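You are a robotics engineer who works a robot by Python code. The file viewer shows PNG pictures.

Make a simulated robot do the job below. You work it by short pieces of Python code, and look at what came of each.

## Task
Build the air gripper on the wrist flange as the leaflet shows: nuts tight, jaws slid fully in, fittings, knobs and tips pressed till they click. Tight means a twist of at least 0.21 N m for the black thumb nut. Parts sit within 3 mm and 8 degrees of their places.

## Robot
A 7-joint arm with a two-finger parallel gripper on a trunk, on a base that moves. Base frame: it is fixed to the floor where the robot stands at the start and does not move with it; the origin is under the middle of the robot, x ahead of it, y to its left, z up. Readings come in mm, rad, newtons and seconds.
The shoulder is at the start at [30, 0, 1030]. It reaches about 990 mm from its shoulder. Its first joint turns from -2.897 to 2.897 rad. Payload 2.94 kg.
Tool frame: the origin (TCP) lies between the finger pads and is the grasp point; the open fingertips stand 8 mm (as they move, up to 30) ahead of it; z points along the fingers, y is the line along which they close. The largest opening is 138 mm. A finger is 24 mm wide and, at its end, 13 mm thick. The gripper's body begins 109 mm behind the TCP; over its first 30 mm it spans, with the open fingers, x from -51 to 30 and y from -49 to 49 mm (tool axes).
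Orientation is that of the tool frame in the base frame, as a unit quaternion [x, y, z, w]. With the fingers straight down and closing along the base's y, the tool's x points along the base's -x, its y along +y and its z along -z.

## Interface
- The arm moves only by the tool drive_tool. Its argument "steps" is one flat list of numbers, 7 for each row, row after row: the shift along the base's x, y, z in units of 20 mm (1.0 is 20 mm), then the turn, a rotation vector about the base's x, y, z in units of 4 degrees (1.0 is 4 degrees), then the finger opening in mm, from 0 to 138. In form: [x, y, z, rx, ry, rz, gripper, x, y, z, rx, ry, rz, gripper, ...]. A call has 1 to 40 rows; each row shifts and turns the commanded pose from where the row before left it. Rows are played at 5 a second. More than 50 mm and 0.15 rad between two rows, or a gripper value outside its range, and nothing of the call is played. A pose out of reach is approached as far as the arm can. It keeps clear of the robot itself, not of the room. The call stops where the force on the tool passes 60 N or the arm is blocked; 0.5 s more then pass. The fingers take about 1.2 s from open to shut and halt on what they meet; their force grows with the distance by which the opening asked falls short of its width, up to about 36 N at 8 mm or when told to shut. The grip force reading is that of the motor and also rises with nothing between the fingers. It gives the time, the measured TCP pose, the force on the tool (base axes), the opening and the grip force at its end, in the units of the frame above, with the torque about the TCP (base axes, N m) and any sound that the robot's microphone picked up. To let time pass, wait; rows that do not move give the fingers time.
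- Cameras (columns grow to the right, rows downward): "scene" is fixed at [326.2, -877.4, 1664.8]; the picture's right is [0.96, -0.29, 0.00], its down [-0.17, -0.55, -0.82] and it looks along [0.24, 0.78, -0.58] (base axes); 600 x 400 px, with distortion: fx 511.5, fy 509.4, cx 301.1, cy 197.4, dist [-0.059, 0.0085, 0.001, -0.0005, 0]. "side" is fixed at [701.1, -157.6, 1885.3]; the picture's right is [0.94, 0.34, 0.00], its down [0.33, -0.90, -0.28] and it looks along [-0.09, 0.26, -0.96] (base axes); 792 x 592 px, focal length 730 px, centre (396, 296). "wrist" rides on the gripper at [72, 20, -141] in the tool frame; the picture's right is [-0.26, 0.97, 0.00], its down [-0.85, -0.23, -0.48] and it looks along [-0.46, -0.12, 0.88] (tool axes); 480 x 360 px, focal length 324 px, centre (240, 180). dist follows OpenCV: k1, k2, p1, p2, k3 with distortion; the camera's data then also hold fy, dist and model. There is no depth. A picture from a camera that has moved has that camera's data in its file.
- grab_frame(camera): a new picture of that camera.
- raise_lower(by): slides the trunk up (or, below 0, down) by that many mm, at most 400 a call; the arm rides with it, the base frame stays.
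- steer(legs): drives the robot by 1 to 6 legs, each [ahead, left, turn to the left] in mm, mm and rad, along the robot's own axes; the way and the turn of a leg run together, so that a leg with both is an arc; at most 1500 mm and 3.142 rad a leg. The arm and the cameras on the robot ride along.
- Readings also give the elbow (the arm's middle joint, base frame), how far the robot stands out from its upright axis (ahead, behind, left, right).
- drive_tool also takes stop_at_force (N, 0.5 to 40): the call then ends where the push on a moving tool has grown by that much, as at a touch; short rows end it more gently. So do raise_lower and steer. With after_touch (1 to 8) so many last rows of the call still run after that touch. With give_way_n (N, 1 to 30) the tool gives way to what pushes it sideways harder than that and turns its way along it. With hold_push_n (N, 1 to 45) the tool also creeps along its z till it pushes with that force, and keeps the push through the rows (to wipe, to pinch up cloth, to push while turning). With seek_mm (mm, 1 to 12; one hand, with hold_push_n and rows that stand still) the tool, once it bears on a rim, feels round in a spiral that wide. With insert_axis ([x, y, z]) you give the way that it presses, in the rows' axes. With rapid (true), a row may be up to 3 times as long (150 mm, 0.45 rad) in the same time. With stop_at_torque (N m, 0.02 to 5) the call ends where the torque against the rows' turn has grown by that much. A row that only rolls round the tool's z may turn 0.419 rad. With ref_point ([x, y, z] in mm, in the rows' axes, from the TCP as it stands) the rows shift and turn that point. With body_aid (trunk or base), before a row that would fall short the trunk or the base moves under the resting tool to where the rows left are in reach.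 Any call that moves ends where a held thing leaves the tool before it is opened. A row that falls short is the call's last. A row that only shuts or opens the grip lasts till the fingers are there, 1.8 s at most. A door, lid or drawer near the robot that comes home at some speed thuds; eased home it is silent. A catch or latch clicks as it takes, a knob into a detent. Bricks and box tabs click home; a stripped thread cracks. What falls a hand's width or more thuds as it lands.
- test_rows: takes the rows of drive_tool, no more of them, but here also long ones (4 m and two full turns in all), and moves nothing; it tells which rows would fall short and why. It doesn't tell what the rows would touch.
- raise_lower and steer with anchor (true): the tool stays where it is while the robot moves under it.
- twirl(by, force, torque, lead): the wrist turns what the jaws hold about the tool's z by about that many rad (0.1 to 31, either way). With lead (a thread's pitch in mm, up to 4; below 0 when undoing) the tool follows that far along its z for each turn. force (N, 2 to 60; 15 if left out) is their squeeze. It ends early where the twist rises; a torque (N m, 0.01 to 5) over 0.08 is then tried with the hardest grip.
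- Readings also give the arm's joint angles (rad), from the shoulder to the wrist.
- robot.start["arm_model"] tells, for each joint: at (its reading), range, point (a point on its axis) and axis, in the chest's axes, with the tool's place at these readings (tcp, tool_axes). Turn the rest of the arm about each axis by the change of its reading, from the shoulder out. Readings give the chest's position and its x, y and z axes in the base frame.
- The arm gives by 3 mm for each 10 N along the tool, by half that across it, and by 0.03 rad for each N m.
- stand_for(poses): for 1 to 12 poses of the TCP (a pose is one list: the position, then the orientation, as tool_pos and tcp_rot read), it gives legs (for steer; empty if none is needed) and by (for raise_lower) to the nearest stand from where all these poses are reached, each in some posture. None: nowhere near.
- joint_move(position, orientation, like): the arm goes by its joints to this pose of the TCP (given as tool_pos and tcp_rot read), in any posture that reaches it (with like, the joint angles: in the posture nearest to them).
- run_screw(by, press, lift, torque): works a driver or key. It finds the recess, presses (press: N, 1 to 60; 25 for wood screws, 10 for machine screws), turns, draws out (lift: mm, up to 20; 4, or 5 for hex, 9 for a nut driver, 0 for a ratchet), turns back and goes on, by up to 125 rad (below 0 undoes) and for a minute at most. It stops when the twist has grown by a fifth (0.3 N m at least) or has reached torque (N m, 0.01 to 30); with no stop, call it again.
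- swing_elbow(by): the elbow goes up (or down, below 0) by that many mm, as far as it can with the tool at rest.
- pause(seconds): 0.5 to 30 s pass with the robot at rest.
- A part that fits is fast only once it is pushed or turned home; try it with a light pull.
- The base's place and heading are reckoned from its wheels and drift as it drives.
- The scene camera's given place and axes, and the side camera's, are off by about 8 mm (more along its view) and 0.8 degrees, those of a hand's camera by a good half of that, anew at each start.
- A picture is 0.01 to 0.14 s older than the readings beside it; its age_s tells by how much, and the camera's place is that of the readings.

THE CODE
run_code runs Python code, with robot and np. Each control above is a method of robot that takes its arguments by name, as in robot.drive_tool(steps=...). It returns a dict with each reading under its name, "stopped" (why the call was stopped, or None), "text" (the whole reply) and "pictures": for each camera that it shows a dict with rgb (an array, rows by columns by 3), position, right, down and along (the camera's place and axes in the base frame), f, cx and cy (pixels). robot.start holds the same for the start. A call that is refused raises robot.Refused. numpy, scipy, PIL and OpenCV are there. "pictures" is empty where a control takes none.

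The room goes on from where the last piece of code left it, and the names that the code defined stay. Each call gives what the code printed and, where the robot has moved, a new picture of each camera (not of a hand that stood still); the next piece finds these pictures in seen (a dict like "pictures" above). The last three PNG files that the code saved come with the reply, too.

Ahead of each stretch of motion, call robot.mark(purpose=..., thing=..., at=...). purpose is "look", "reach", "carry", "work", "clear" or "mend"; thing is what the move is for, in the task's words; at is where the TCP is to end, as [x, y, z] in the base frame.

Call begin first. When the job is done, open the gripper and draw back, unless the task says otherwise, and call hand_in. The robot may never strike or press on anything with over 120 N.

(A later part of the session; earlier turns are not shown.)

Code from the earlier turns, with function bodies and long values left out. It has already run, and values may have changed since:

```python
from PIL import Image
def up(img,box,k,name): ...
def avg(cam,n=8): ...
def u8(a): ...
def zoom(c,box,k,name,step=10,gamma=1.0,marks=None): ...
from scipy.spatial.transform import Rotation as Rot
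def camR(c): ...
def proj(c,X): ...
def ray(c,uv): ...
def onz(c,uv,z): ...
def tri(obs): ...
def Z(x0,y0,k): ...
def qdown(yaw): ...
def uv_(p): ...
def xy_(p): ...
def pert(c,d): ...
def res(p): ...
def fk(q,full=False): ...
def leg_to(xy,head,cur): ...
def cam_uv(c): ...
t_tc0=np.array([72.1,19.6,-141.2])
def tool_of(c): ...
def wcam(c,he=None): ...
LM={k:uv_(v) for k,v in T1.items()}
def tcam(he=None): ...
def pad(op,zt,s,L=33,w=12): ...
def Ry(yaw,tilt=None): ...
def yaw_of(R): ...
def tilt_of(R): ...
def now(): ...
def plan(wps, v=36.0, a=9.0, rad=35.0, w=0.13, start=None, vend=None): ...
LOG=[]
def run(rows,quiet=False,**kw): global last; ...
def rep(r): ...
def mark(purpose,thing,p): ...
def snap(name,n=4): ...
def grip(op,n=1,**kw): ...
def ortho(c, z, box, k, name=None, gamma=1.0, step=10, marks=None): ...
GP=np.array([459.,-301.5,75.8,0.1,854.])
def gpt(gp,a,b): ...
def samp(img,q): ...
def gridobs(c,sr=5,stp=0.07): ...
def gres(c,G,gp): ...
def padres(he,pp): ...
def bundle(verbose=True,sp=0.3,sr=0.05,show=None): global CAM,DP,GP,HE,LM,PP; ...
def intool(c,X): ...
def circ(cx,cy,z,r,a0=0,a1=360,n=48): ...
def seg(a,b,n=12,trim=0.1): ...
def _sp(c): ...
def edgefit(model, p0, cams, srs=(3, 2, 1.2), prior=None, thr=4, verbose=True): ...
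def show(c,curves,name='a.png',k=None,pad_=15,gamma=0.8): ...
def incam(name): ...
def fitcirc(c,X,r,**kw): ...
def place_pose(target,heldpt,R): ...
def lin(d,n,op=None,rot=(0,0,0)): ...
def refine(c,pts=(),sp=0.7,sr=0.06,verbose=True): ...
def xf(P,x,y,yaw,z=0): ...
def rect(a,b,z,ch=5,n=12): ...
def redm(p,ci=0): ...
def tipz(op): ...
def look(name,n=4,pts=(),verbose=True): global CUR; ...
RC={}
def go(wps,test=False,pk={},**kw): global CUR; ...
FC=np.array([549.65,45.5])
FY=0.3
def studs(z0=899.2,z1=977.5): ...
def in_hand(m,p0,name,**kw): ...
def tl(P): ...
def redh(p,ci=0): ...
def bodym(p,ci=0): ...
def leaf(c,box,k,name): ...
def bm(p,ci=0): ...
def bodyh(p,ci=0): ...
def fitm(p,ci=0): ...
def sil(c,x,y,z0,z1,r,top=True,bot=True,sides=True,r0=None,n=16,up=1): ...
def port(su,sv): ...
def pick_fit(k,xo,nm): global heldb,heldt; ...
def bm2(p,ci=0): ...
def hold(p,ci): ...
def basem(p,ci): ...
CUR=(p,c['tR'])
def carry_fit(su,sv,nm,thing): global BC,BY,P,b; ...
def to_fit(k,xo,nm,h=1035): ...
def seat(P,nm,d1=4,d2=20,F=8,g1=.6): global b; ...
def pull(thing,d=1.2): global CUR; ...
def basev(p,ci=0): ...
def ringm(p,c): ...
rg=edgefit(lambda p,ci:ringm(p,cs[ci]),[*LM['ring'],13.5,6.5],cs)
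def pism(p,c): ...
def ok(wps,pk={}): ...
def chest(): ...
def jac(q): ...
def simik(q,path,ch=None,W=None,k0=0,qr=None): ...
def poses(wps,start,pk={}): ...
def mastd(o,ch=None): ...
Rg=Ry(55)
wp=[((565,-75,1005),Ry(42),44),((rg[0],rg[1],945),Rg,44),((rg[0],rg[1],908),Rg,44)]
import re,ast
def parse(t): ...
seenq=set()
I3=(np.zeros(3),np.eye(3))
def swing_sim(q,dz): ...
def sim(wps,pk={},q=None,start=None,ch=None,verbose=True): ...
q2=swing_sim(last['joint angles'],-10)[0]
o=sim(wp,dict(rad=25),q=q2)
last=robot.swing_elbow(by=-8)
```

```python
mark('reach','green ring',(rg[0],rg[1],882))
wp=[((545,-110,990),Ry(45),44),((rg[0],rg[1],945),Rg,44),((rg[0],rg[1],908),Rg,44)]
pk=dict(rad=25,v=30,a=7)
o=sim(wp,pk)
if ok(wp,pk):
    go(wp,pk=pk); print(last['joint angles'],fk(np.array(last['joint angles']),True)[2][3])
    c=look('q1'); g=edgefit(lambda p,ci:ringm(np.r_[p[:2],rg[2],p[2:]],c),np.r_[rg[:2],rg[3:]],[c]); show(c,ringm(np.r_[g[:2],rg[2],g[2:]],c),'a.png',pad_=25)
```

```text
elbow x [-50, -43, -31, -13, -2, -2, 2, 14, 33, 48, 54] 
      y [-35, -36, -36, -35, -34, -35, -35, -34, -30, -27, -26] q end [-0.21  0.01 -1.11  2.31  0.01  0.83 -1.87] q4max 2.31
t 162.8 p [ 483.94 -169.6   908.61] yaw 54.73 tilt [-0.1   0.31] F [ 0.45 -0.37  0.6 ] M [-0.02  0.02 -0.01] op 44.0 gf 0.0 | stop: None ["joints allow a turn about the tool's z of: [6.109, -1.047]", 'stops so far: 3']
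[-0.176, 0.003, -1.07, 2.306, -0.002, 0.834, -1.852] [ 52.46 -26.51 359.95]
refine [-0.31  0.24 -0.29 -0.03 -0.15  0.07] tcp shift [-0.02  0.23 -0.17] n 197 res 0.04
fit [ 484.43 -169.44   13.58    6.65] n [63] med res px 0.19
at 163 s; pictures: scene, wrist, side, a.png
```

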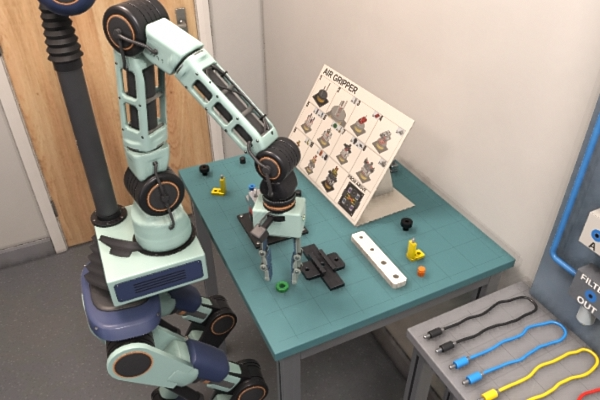

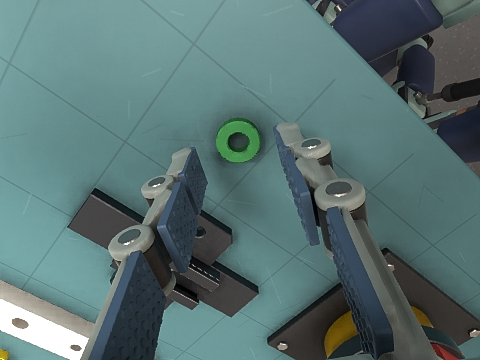

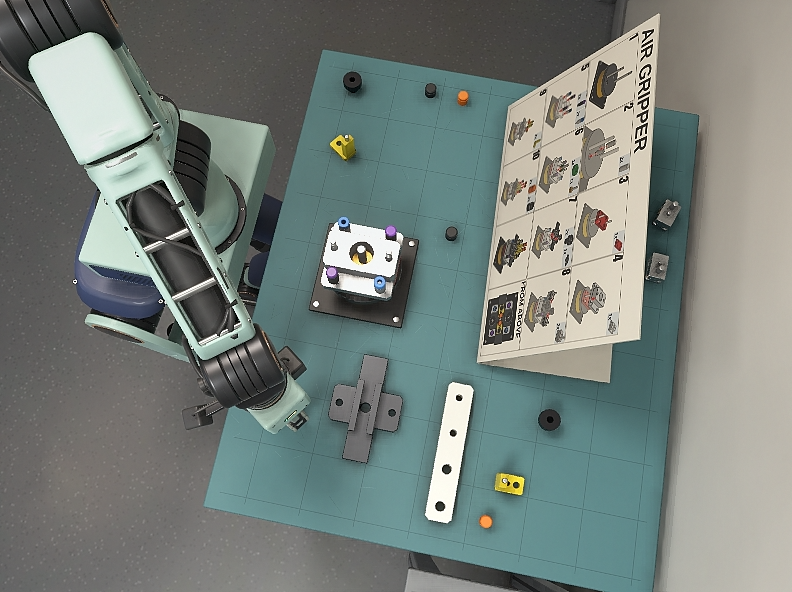

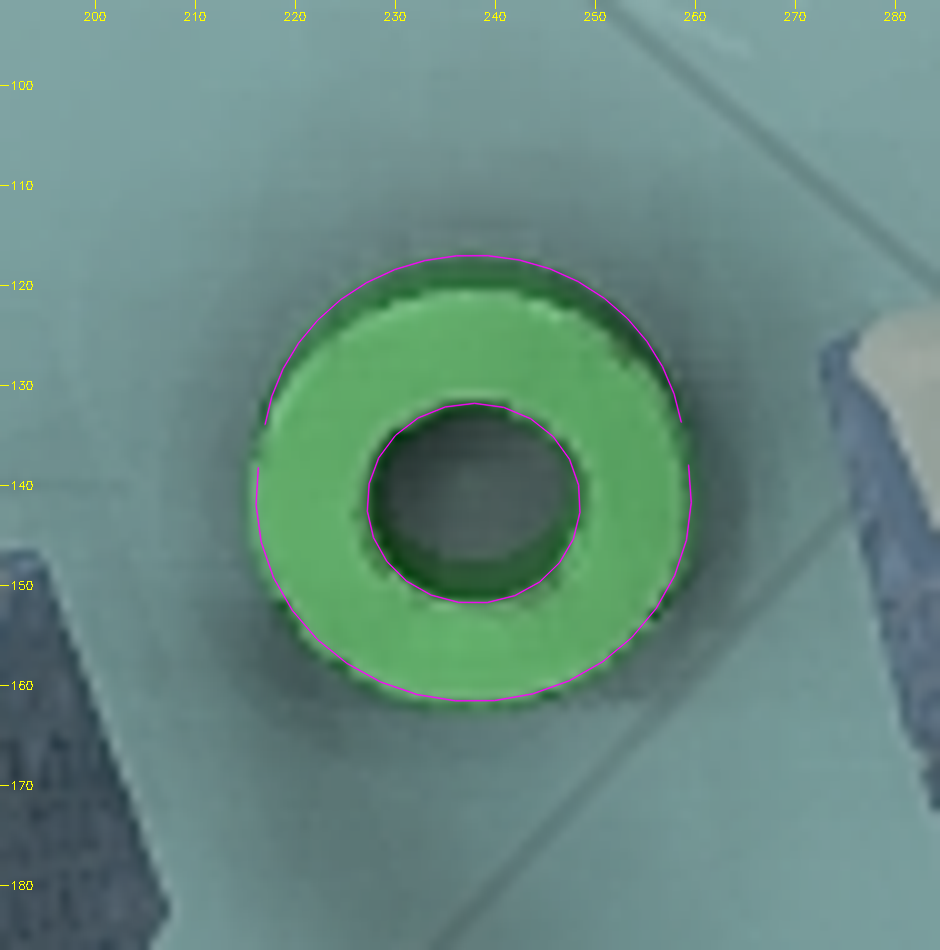

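```python
go([((g[0],g[1],881.5),Rg,40)],quiet=True); grip(0)
c=look('q2'); g2=edgefit(lambda p,ci:[circ(p[0],p[1],rg[2]-.3,6.7,n=36)],g[:2],[c])
heldb=intool(c,[g2[0],g2[1],GP[4]]); print(heldb,tilt_of(c['tR']))
ROD=np.array([550.4,44.5]); tg=place_pose([*ROD,977],heldb,Rg); p=c['tp']
wp=[((p[0],p[1],935),Rg,0),((555,-70,1030),Rg,0),((tg[0],tg[1],1032),Rg,0),(tg,Rg,0)]
pk=dict(rad=22)
o=sim(wp,pk)
```

```text
t 164.7 p [ 485.36 -170.9   882.46] yaw 55.38 tilt [ 0.1  -0.47] F [-0.38  0.16  0.  ] M [ 0.01 -0.    0.  ] op 26.7 gf 36.5 | stop: None ['mean force: [0.33, 0.01, 0.25]', "joints allow a turn about the tool's z of: [6.109, -1.047]", 'stops so far: 3']
refine [-0.29  0.74 -1.18  0.01 -0.03 -0.04] tcp shift [-0.18  0.71 -1.15] n 161 res 0.04
fit [ 485.44 -170.18] n [36] med res px 0.25
[ 0.06 -0.01 31.95] [ 0.1 -0.5]
elbow x [84, 66, 37, 5, -14, -23, -27, -28, -37, -45, -48, -48, -44, -43] 
      y [-23, -25, -29, -36, -39, -41, -41, -41, -43, -45, -46, -46, -45, -44] q end [-0.39 -0.32 -0.41  2.26 -0.14  1.18 -0.91] q4max 2.34
at 165 s; pictures: scene, wrist, side
```

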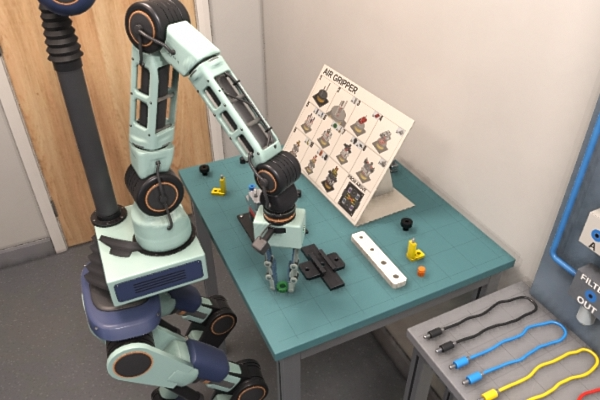

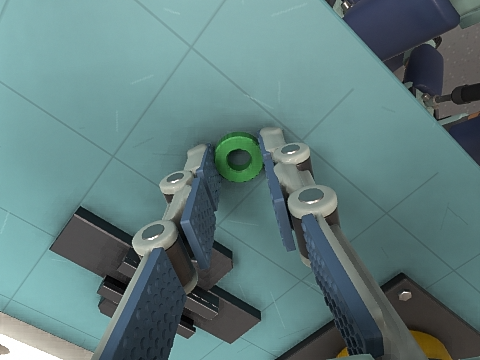

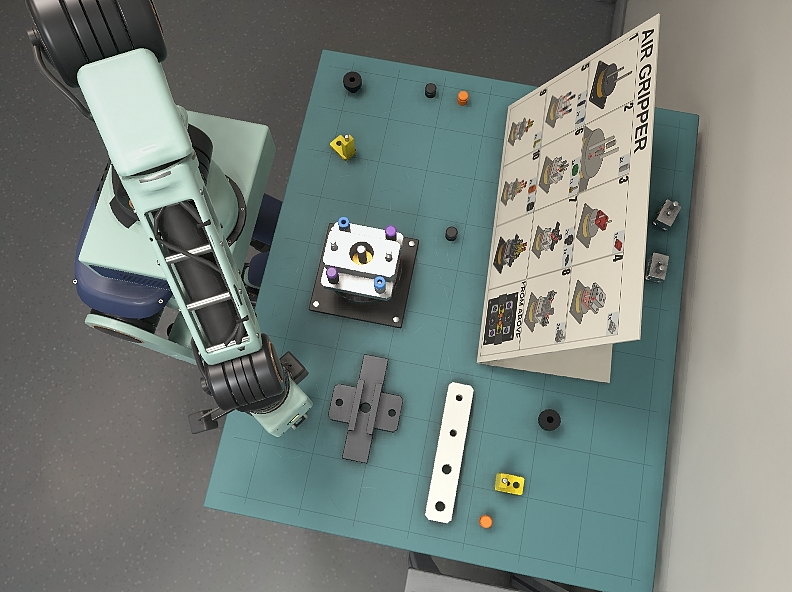

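```python
mark('carry','green ring',(tg[0],tg[1],985))
go(wp,pk=pk); print(last['joint angles'],fk(np.array(last['joint angles']),True)[2][3])
c=look('q3'); b=c['tp']+c['tR']@heldb; print(b)
h=in_hand(lambda p,ci:[circ(p[0],p[1],heldb[2]-8.4,6.7,n=36)],heldb[:2],'q3')
show(c,[circ(*ROD,970.5,5.9),circ(*b,6.7),circ(b[0],b[1],b[2]+8.4,6.7),circ(549.6,45.2,953,16.5)],'a.png')
```

```text
t 167.9 p [ 551.18   44.11 1008.99] yaw 54.78 tilt [0.08 0.37] F [-0.68  0.2   1.  ] M [ 0.01 -0.02  0.02] op 26.7 gf 35.6 | stop: None ["joints allow a turn about the tool's z of: [1.571, -3.316]", 'stops so far: 3']
[-0.379, -0.312, -0.407, 2.253, -0.129, 1.187, -0.92] [-39.9  -42.45 352.25]
refine [-0.15  0.52 -0.16  0.01 -0.06 -0.04] tcp shift [ 0.03  0.5  -0.09] n 303 res 0.09
[551.01  44.61 976.95]
fit [-0.09 -0.18] n [35] med res px 0.20
at 168 s; pictures: scene, wrist, side, a.png
```

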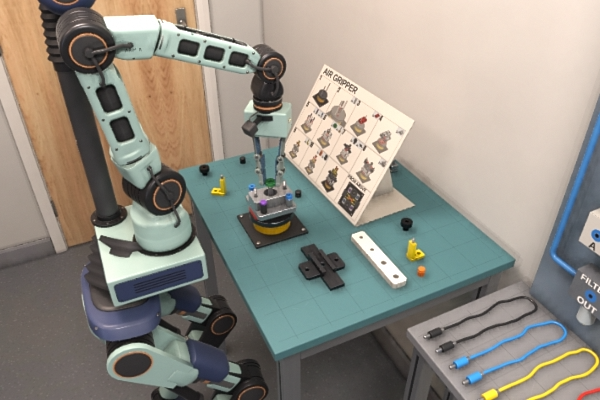

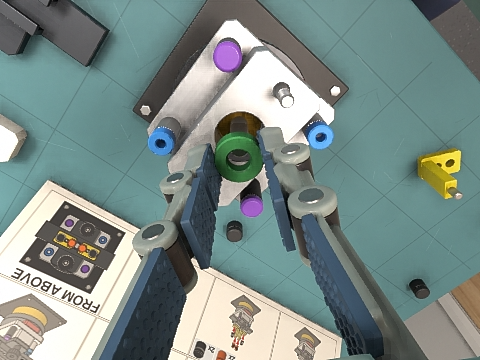

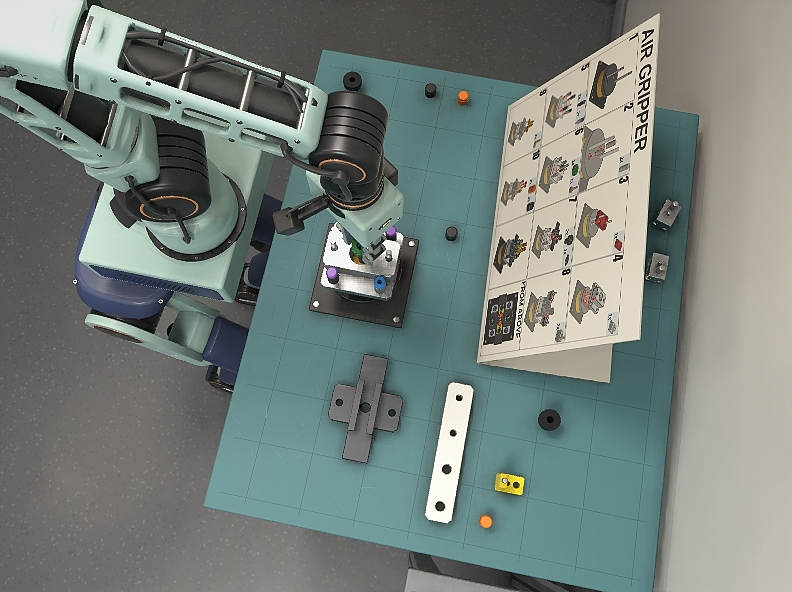

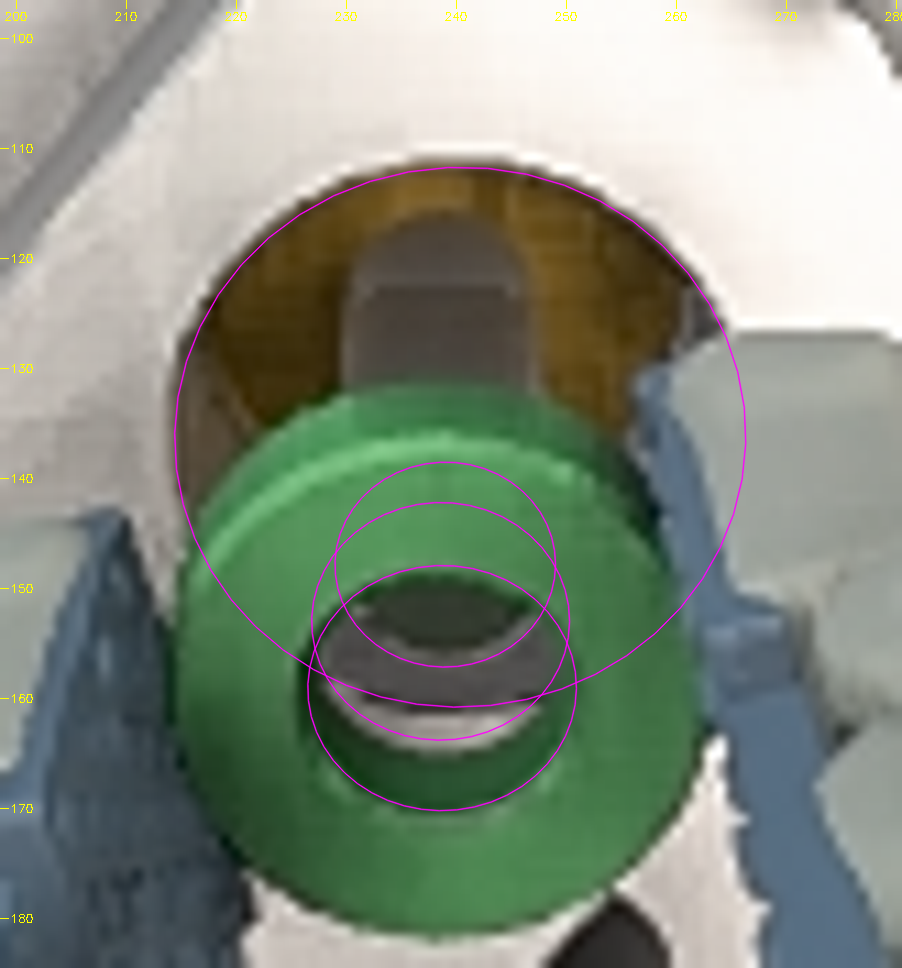

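```python
run(lin([-.7,-.2,-3],2)+lin([0,0,-8],4)+lin([-.2,.2,-13.5],4),stop_at_force=6)
c=look('q4'); b=c['tp']+c['tR']@heldb; print(b)
zoom(c,(190,100,290,200),9,'a.png')
```

```text
t 170.2 p [548.99  44.44 984.29] yaw 54.80 tilt [0.21 0.19] F [-0.38  2.18  2.7 ] M [ 0.07 -0.02  0.02] op 26.7 gf 35.7 | stop: None ["joints allow a turn about the tool's z of: [1.571, -3.316]", 'stops so far: 3']
refine [-0.2   0.66 -0.45 -0.13  0.02 -0.04] tcp shift [-0.2   0.32 -0.57] n 279 res 0.09
[548.64  44.76 951.77]
at 170 s; pictures: scene, wrist, side, a.png
```

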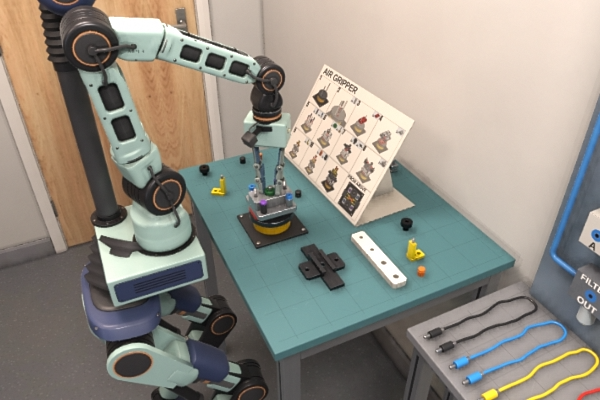

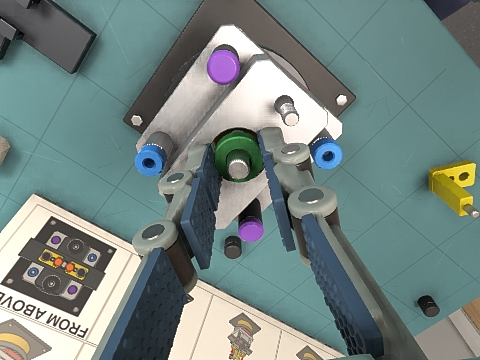

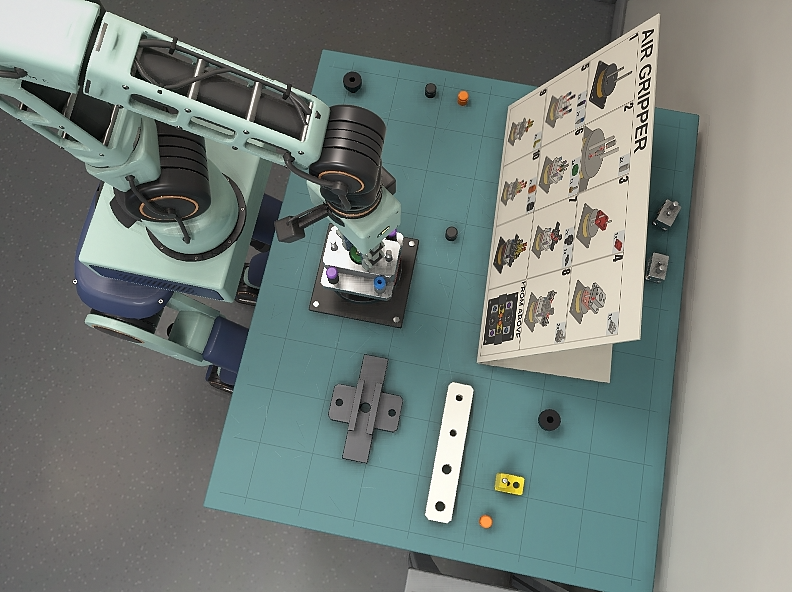

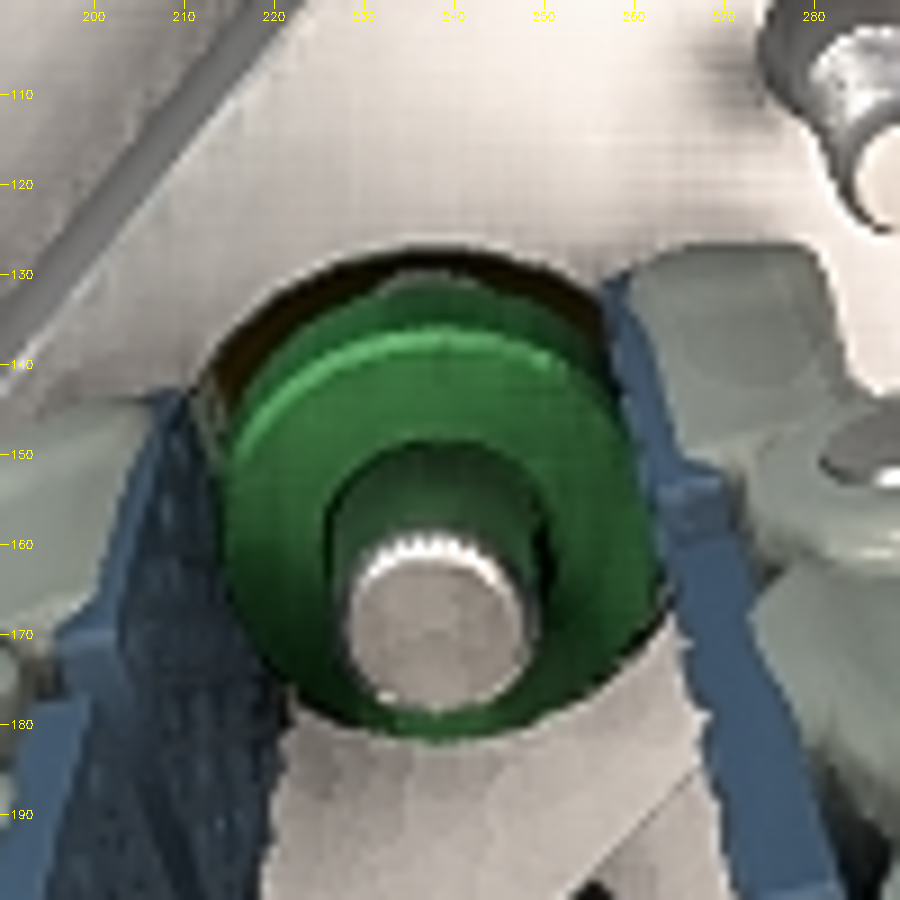

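```python
def tipz(op): return 30.5-(104-np.sqrt(104**2-(op/2-5)**2))
mark('clear','green ring',(CUR[0][0],CUR[0][1],1030))
run(lin([0,0,1],1,op=38)+lin([0,0,0],2,op=38)); CUR=(CUR[0]+[0,0,.3],CUR[1])
c=look('q5'); zoom(c,(190,100,290,200),9,'a.png',gamma=.7)
print(LM['railW'],LM['railE'],LM['railC'])
cs=[RC['q1b'],RC['f1'],CAM['w1'],CAM['side'],RC['r3'],RC['f14']]
def railm(p,ci=0):
    x,y,yaw,z,L,w,a,b,r1,zw,lw,wi,wo=p
    cs=[circ(s*38,0,0,r1,n=16) for s in(1,-1)]
    cs+=[seg((-w+2,s*L,0),(w-2,s*L,0),8) for s in(1,-1)]+[seg((t*w,s*42,0),(t*w,s*(L-2),0),8) for s in(1,-1) for t in(1,-1)]
    cs+=[seg((s*a,-b+6,0),(s*a,b-6,0),10) for s in(1,-1)]+[seg((s*28,t*b,0),(s*(a-6),t*b,0),5) for s in(1,-1) for t in(1,-1)]
    cs+=[seg((s*q,-lw,zw),(s*q,lw,zw),12) for s in(1,-1) for q in(wi,wo)]+[seg((s*wi,t*lw,zw),(s*wo,t*lw,zw),4,.2) for s in(1,-1) for t in(1,-1)]
    return [xf(q,x,y,yaw,z) for q in cs]
m=(LM['railW']+LM['railE'])/2
rail=edgefit(railm,[m[0],m[1],0.4,858.8,75,18,50,26,5,12,36,9.5,17.5],cs)
show(cs[0],railm(rail),'b.png',gamma=.6); show(cs[1],railm(rail),'c.png',gamma=.6)
```

```text
t 170.9 p [549.6   45.56 984.39] yaw 54.77 tilt [0.17 0.15] F [ 0.8   0.59 -0.1 ] M [-0.04 -0.01 -0.01] op 37.4 gf 0.0 | stop: None ['mean force: [0.18, -0.02, 0.16]', "joints allow a turn about the tool's z of: [1.571, -3.316]", 'stops so far: 3']
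refine [-0.46 -0.2   0.32 -0.06  0.02 -0.03] tcp shift [-0.48 -0.38  0.25] n 273 res 0.09
[ 554.93 -148.26  858.94] [ 630.9  -147.57  858.99] [ 593.17 -148.36  860.51]
fit [ 593.22 -148.08    0.46  859.22   74.1    17.43   49.39   25.43    5.29   12.36   35.58    8.47   17.11] n [178, 159, 183, 184, 178, 94] med res px 0.20
at 171 s; pictures: scene, wrist, side, a.png, b.png, c.png
```

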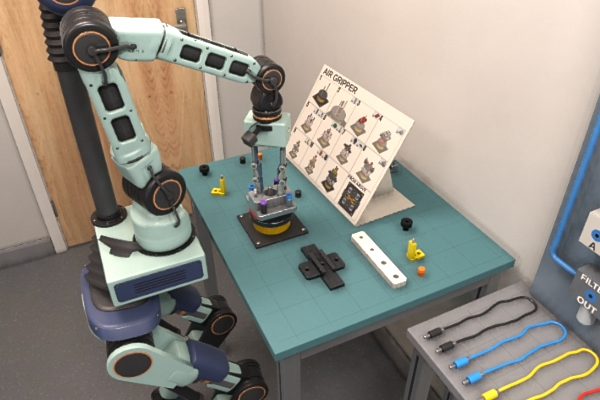

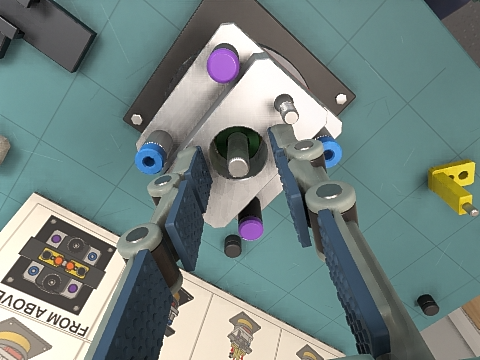

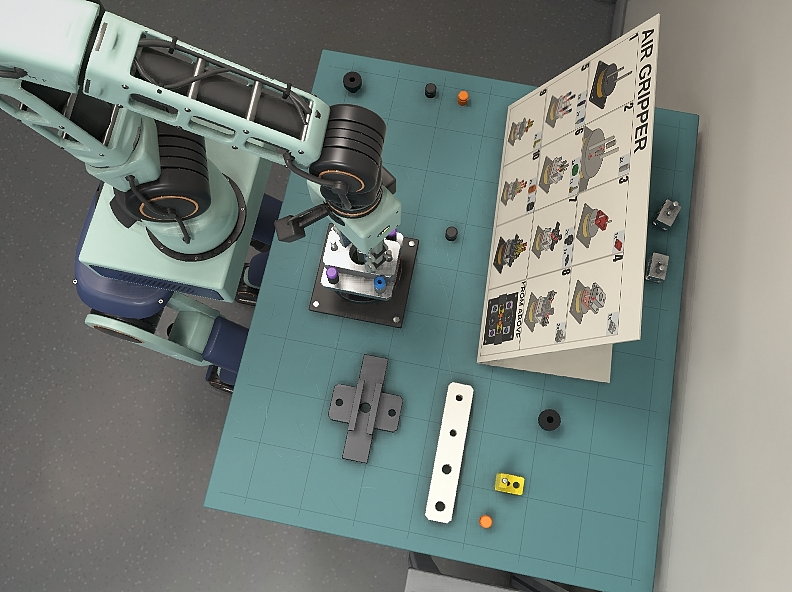

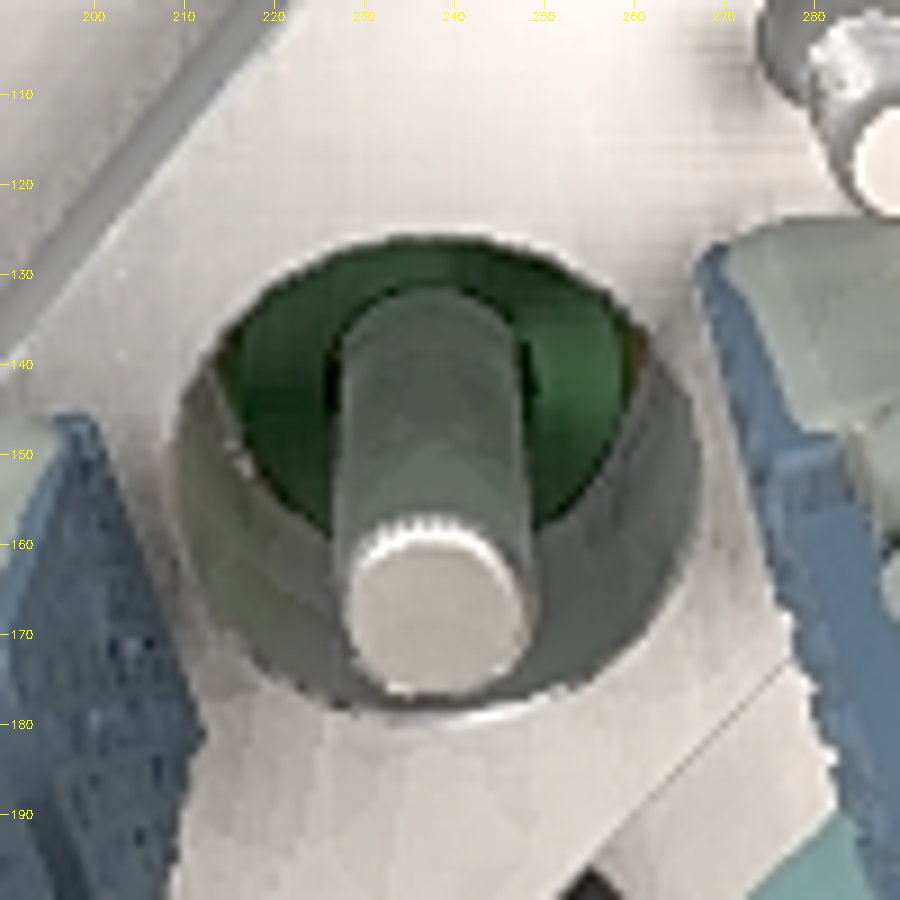

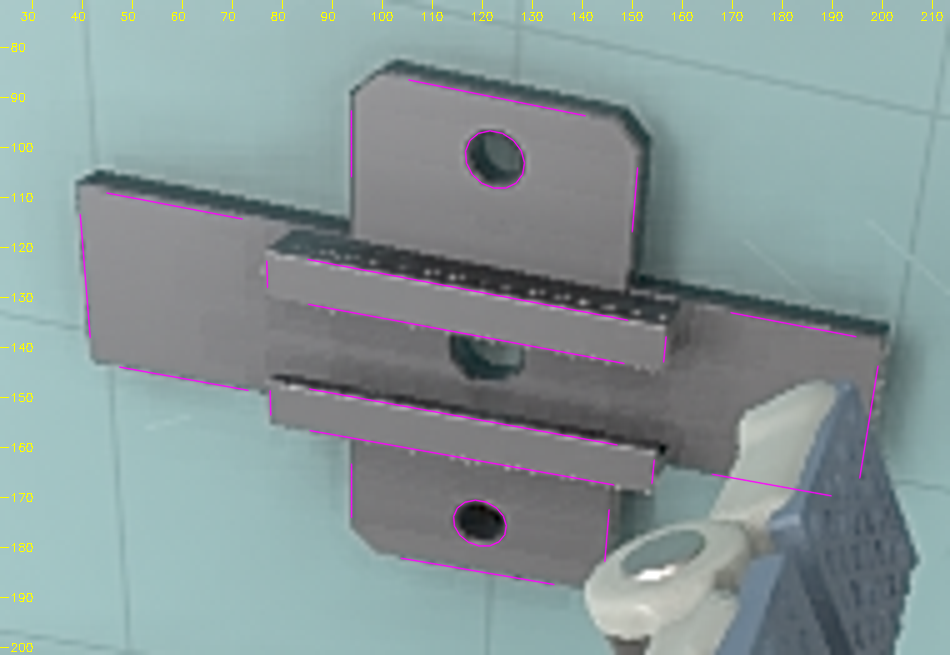

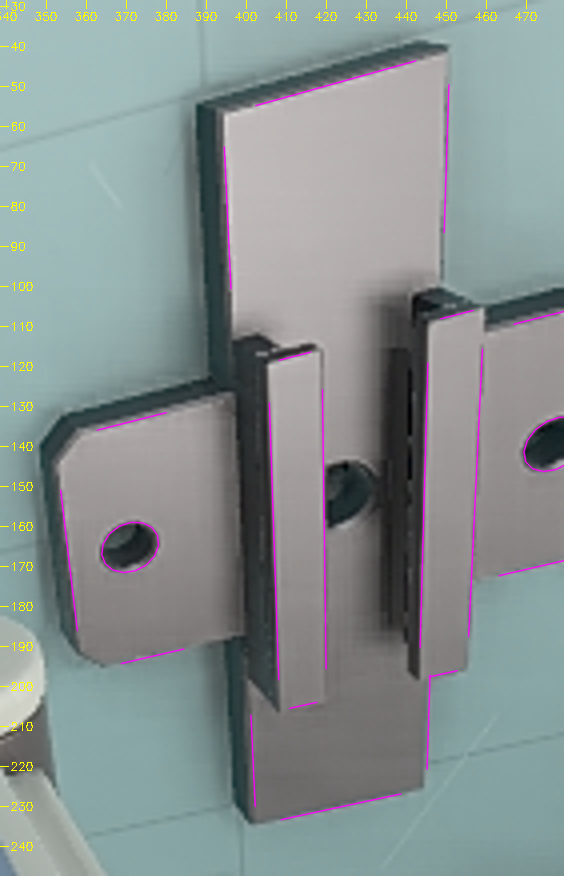

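```python
q=edgefit(lambda p,ci:[circ(549.3,44.8,p[0],13.5,-10,120,24)],[932],[c],srs=(2,1)); 
p=CUR[0]; Rl=Ry(90+rail[2])
mark('reach','guide rail',(rail[0],rail[1],872))
wp=[((p[0],p[1],1030),Rg,38),((580,-80,1015),Ry(80),116),((rail[0],rail[1],960),Rl,116),((rail[0],rail[1],905),Rl,116)]
pk=dict(rad=22); o=sim(wp,pk)
go(wp,pk=pk)
c=look('k1'); k1=edgefit(lambda p,ci:railm(np.r_[p[:3],rail[3:]]),rail[:3],[c]); show(c,railm(np.r_[k1,rail[3:]]),'a.png',gamma=.6)
```

```text
fit [934.07] n [17] med res px 0.54
elbow x [-36, -42, -47, -42, -29, -11, 12, 44, 85, 117, 134, 144, 148] 
      y [-41, -43, -45, -45, -44, -41, -34, -24, -11, -5, -3, -3, -3] q end [-0.22  0.27 -0.95  2.12  0.28  0.89 -2.48] q4max 2.30
t 174.0 p [ 593.41 -148.64  904.66] yaw 90.43 tilt [-0.16 -0.19] F [ 0.94 -0.45 -0.7 ] M [ 0.01 -0.01  0.  ] op 115.4 gf 0.0 | stop: None ["joints allow a turn about the tool's z of: [6.283, -0.698]", 'stops so far: 3']
refine [-0.58  0.24  0.1  -0.09 -0.02  0.04] tcp shift [-0.58  0.04 -0.  ] n 176 res 0.14
fit [ 593.23 -148.03    0.66] n [168] med res px 0.27
at 174 s; pictures: scene, wrist, side, a.png
```

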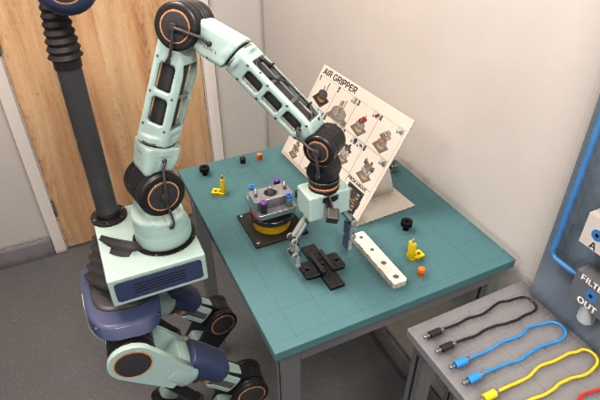

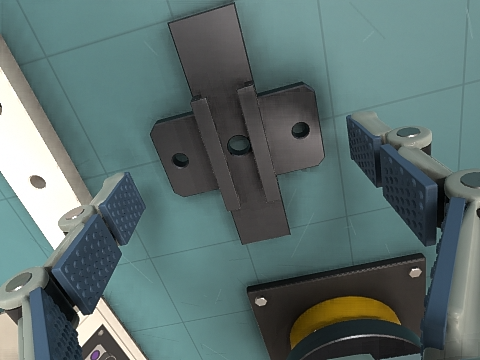

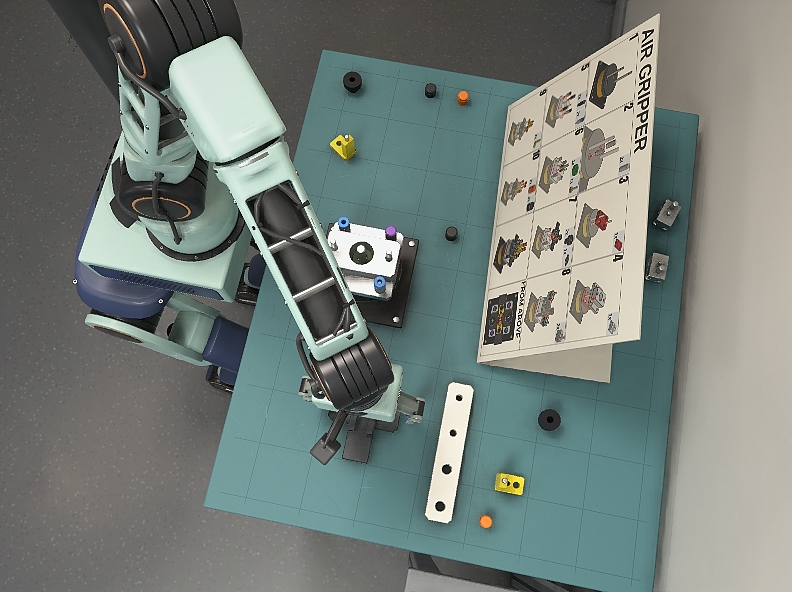

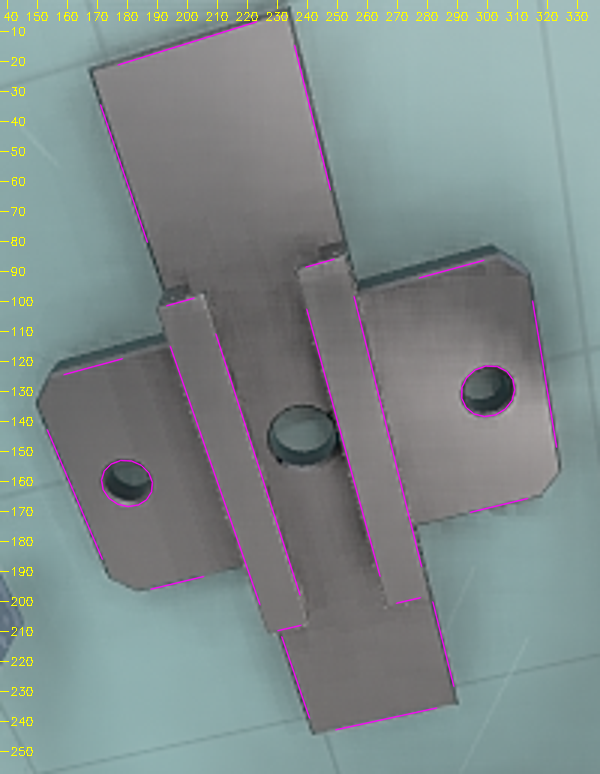

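```python
Rl=Ry(90+k1[2]-.1)
go([((k1[0],k1[1],872),Rl,112)],quiet=True); grip(0)
c=look('k2'); k2=edgefit(lambda p,ci:railm(np.r_[p[:3],rail[3:]]),k1,[c])
heldb=intool(c,[k2[0],k2[1],GP[4]]); dyaw=k2[2]-yaw_of(c['tR']); print(heldb,dyaw,tilt_of(c['tR']))
Rf=Ry(FY-dyaw); tg=place_pose([*FC,983],heldb,Rf); p=c['tp']
wp=[((p[0],p[1],1000),Rl,0),((570,-50,1030),Rf,0),((tg[0],tg[1],1030),Rf,0),(tg,Rf,0)]
pk=dict(rad=22); o=sim(wp,pk)
mark('carry','guide rail',(tg[0],tg[1],976))
go(wp,pk=pk)
c=look('k3')
hz=-heldb[2]+rail[3]-GP[4]
def railh(p,ci=0): return [tl(q) for q in railm(np.r_[p[:3],hz,rail[4:]])]
h=in_hand(railh,[-heldb[0],heldb[1],dyaw],'k3'); heldb=np.array([-h[0],h[1],heldb[2]]); dyaw=h[2]
b=c['tp']+c['tR']@heldb; print('rail foot',b,yaw_of(c['tR'])+dyaw,tilt_of(c['tR']))
show(c,[q@c['tR'].T+c['tp'] for q in railh(h)]+studs(),'a.png',gamma=.6)
```

```text
t 176.2 p [ 593.24 -149.79  872.93] yaw 90.52 tilt [-0.02  0.15] F [ 0.75 -0.42  3.  ] M [ 0.06  0.05 -0.05] op 99.9 gf 35.2 | stop: None ['mean force: [0.07, 0.02, 1.5]', "joints allow a turn about the tool's z of: [6.283, -0.524]", 'stops so far: 3']
refine [ 0.43  1.38  0.43 -0.05 -0.05 -0.02] tcp shift [0.57 1.25 0.39] n 107 res 0.17
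fit [ 594.03 -148.02    0.69] n [167] med res px 0.29
[-0.55 -0.27 23.95] -89.81409227671182 [-0.06  0.1 ]
elbow x [167, 156, 140, 118, 95, 65, 26, -5, -25, -38, -46, -47, -44, -43] 
      y [-8, -6, -6, -7, -10, -17, -32, -45, -54, -59, -62, -63, -61, -60] q end [-0.52 -0.34 -0.51  2.27 -0.18  1.18 -1.48] q4max 2.27
t 179.4 p [ 551.9    45.39 1007.74] yaw 90.41 tilt [0.16 0.2 ] F [-0.14 -0.28 -2.7 ] M [-0.   -0.02  0.03] op 99.9 gf 35.0 | stop: None ["joints allow a turn about the tool's z of: [2.094, -2.618]", 'stops so far: 3']
refine [-0.68 -0.33 -1.26 -0.03 -0.03 -0.03] tcp shift [-0.56 -0.42 -1.29] n 266 res 0.08
fit [  0.93  -0.2  -89.96] n [174] med res px 0.36
rail foot [551.46  45.95 982.5 ] 0.4196042918980254 [0.13 0.17]
at 179 s; pictures: scene, wrist, side, a.png
```

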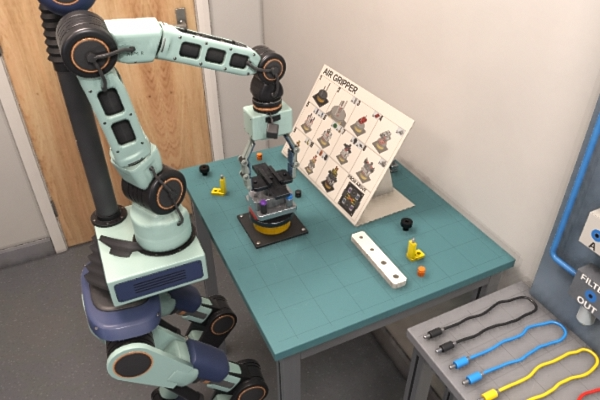

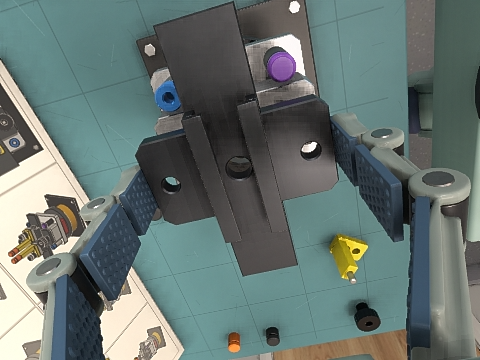

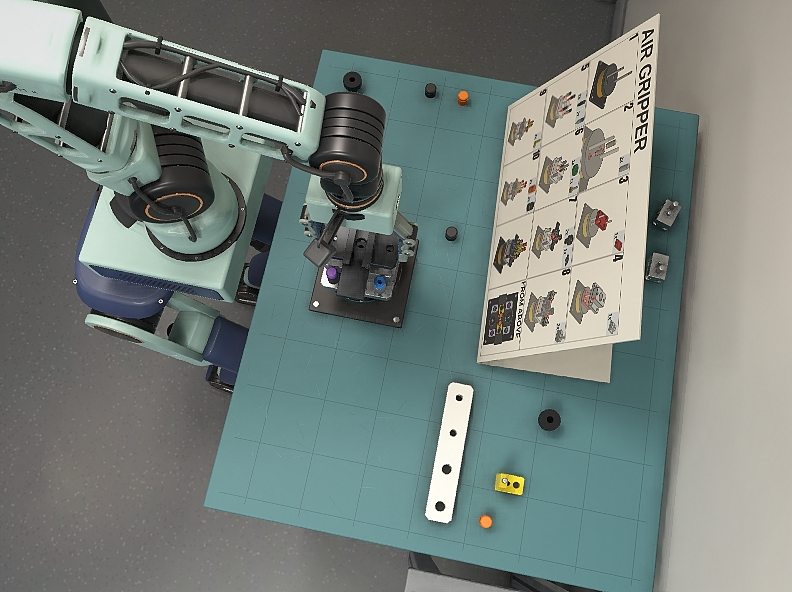

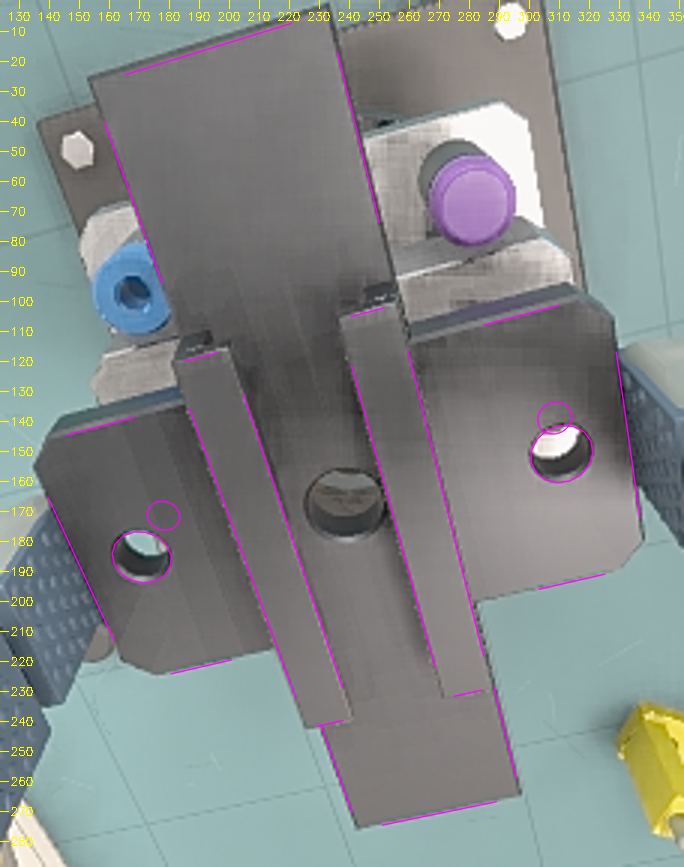

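```python
P=np.array([549.65,45.4,953.4]); e=P-b
run(lin([e[0]*.7,e[1]*.7,-2.5],2),quiet=True)
c=look('k4'); b=c['tp']+c['tR']@heldb; e=P-b; print('at',b,e,yaw_of(c['tR'])+dyaw)
run(lin([e[0]*.7,e[1]*.7,-.5],1)+lin([0,0,-14],7)+lin([0,0,-17],6),stop_at_force=8)
c=look('k5'); b=c['tp']+c['tR']@heldb; print('at',b,yaw_of(c['tR'])+dyaw)
zoom(c,(130,80,350,260),5,'a.png',gamma=.6)
```

```text
refine [-0.18 -0.76  0.21 -0.18 -0.06  0.03] tcp shift [-0.07 -1.18  0.  ] n 270 res 0.08
at [549.56  45.53 978.74] [  0.09  -0.13 -25.34] 0.43322817016900217
t 183.6 p [550.22  45.02 977.64] yaw 90.49 tilt [0.14 0.13] F [-0.2   0.03 -2.1 ] M [-0.01 -0.04 -0.01] op 99.9 gf 35.4 | stop: stopped in row 14: the force on the tool changed by as much as was asked; the commanded pose now lies on the row's line, as far along as the tool got ["joints allow a turn about the tool's z of: [1.92, -2.618]", 'stops so far: 3', "stopped in row 14: the force on the tool changed by as much as was asked; the commanded pose now lies on the row's line, as far along as the tool got"]
refine [-0.9   0.02 -0.18 -0.05  0.03 -0.11] tcp shift [-0.83 -0.13 -0.24] n 279 res 0.10
at [549.52  45.86 953.44] 0.42407712009961074
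at 184 s; pictures: scene, wrist, side, a.png
```

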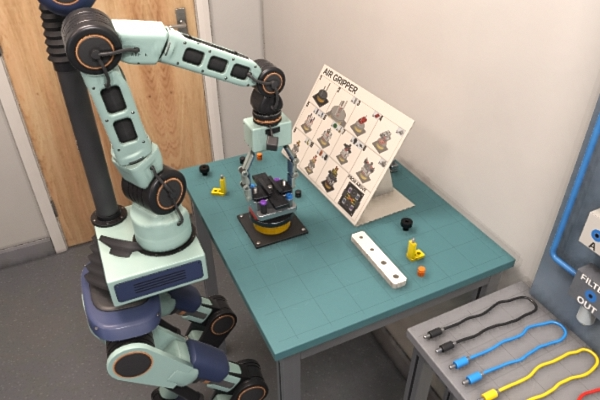

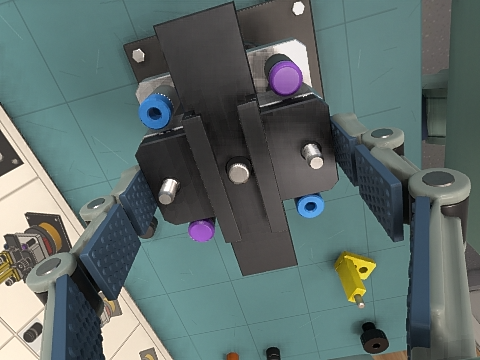

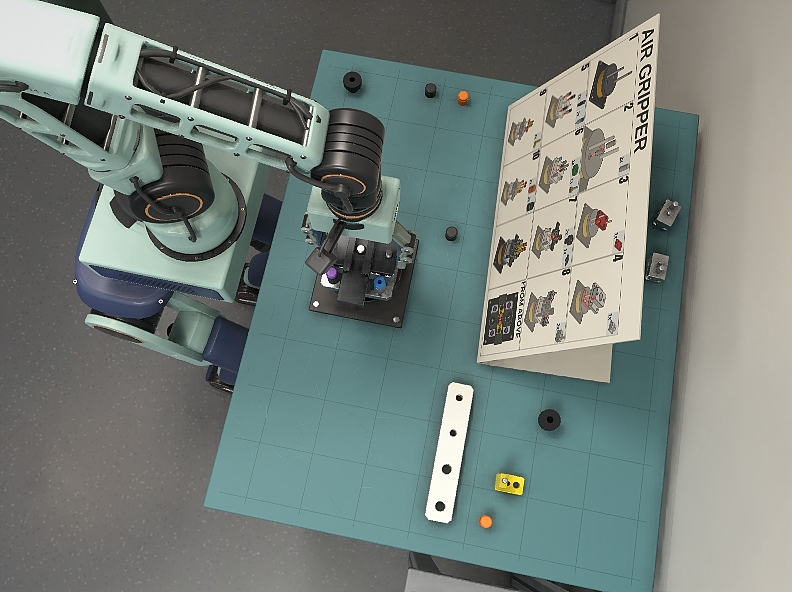

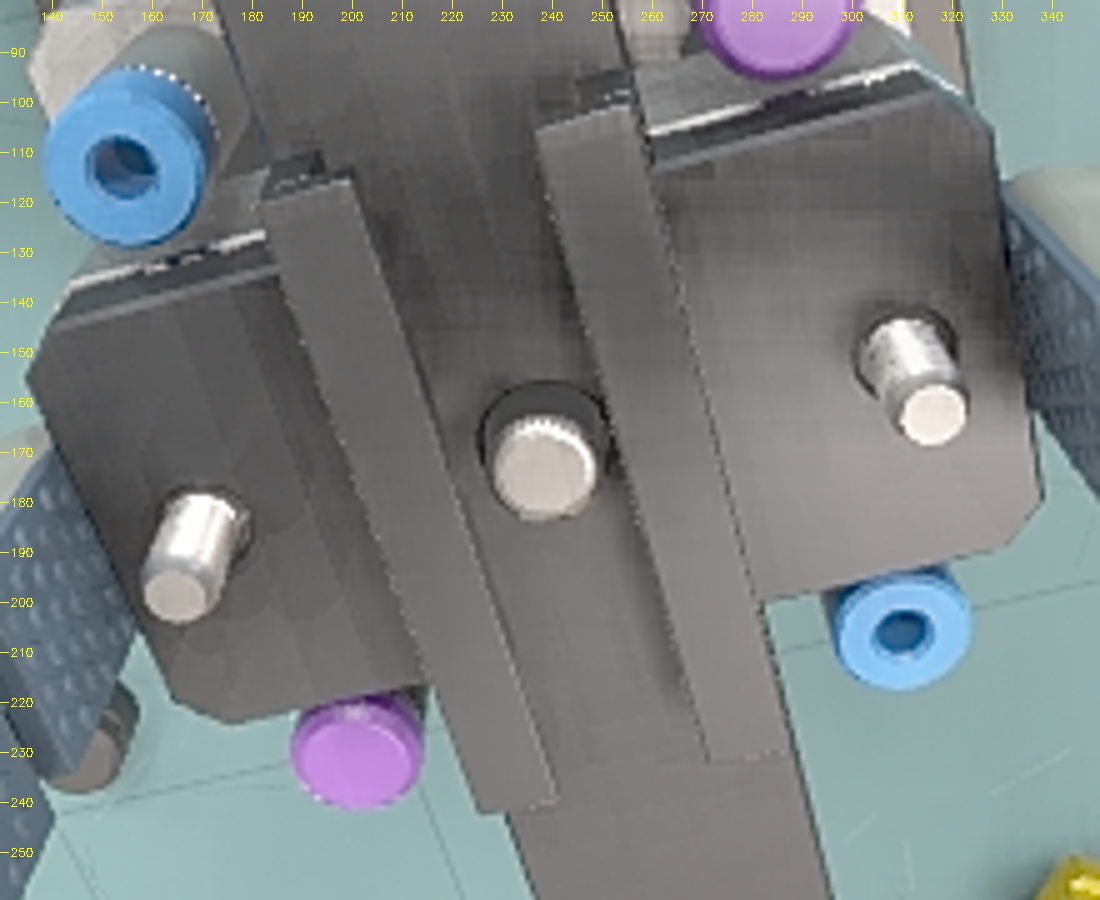

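```python
RAIL=np.array([b[0],b[1],yaw_of(c['tR'])+dyaw])
print(LM['nut1'],LM['nut2'])
def nutm(p,c,neck=True):
    x,y,zt,rh,zh,rn,ri=p
    o=sil(c,x,y,zh,zt-.6,rh,n=20)+[circ(x,y,zt-.2,ri,n=16)]
    if neck: o+=sil(c,x,y,GP[4]+.5,zh,rn,top=False,sides=False,n=10)
    return o
cs=[RC['r2'],RC['f14'],RC['p3'],RC['r3'],CAM['w1'],CAM['side']]
n2=edgefit(lambda p,ci:nutm(p,cs[ci],ci in(2,3,4)),[*LM['nut2'],15,862,7.5,4.5],cs)
a1=show(cs[0],nutm(n2,cs[0]),None,k=8,gamma=.45); a2=show(cs[2],nutm(n2,cs[2]),None,k=12,gamma=.45); a3=show(cs[1],nutm(n2,cs[1]),None,k=8,gamma=.45)
Image.fromarray(a1).save('a.png');Image.fromarray(a2).save('b.png')
cs=[RC['p1'],RC['f3'],RC['k5'],RC['k3'],CAM['side']]
n1=edgefit(lambda p,ci:nutm(p,cs[ci]),[*LM['nut1'],*n2[3:]],cs)
show(cs[0],nutm(n1,cs[0]),'c.png',gamma=.45)
```

```text
[463.96 352.25 874.01] [ 847.99 -114.71  873.94]
fit [ 847.68 -115.1   876.31   14.7   864.7     7.46    4.32] n [69, 71, 81, 81, 80, 72] med res px 0.10
fit [464.32 350.76 876.63  14.6  864.67   7.62   4.28] n [77, 81, 82, 82, 78] med res px 0.10
at 184 s; pictures: a.png, b.png, c.png
```

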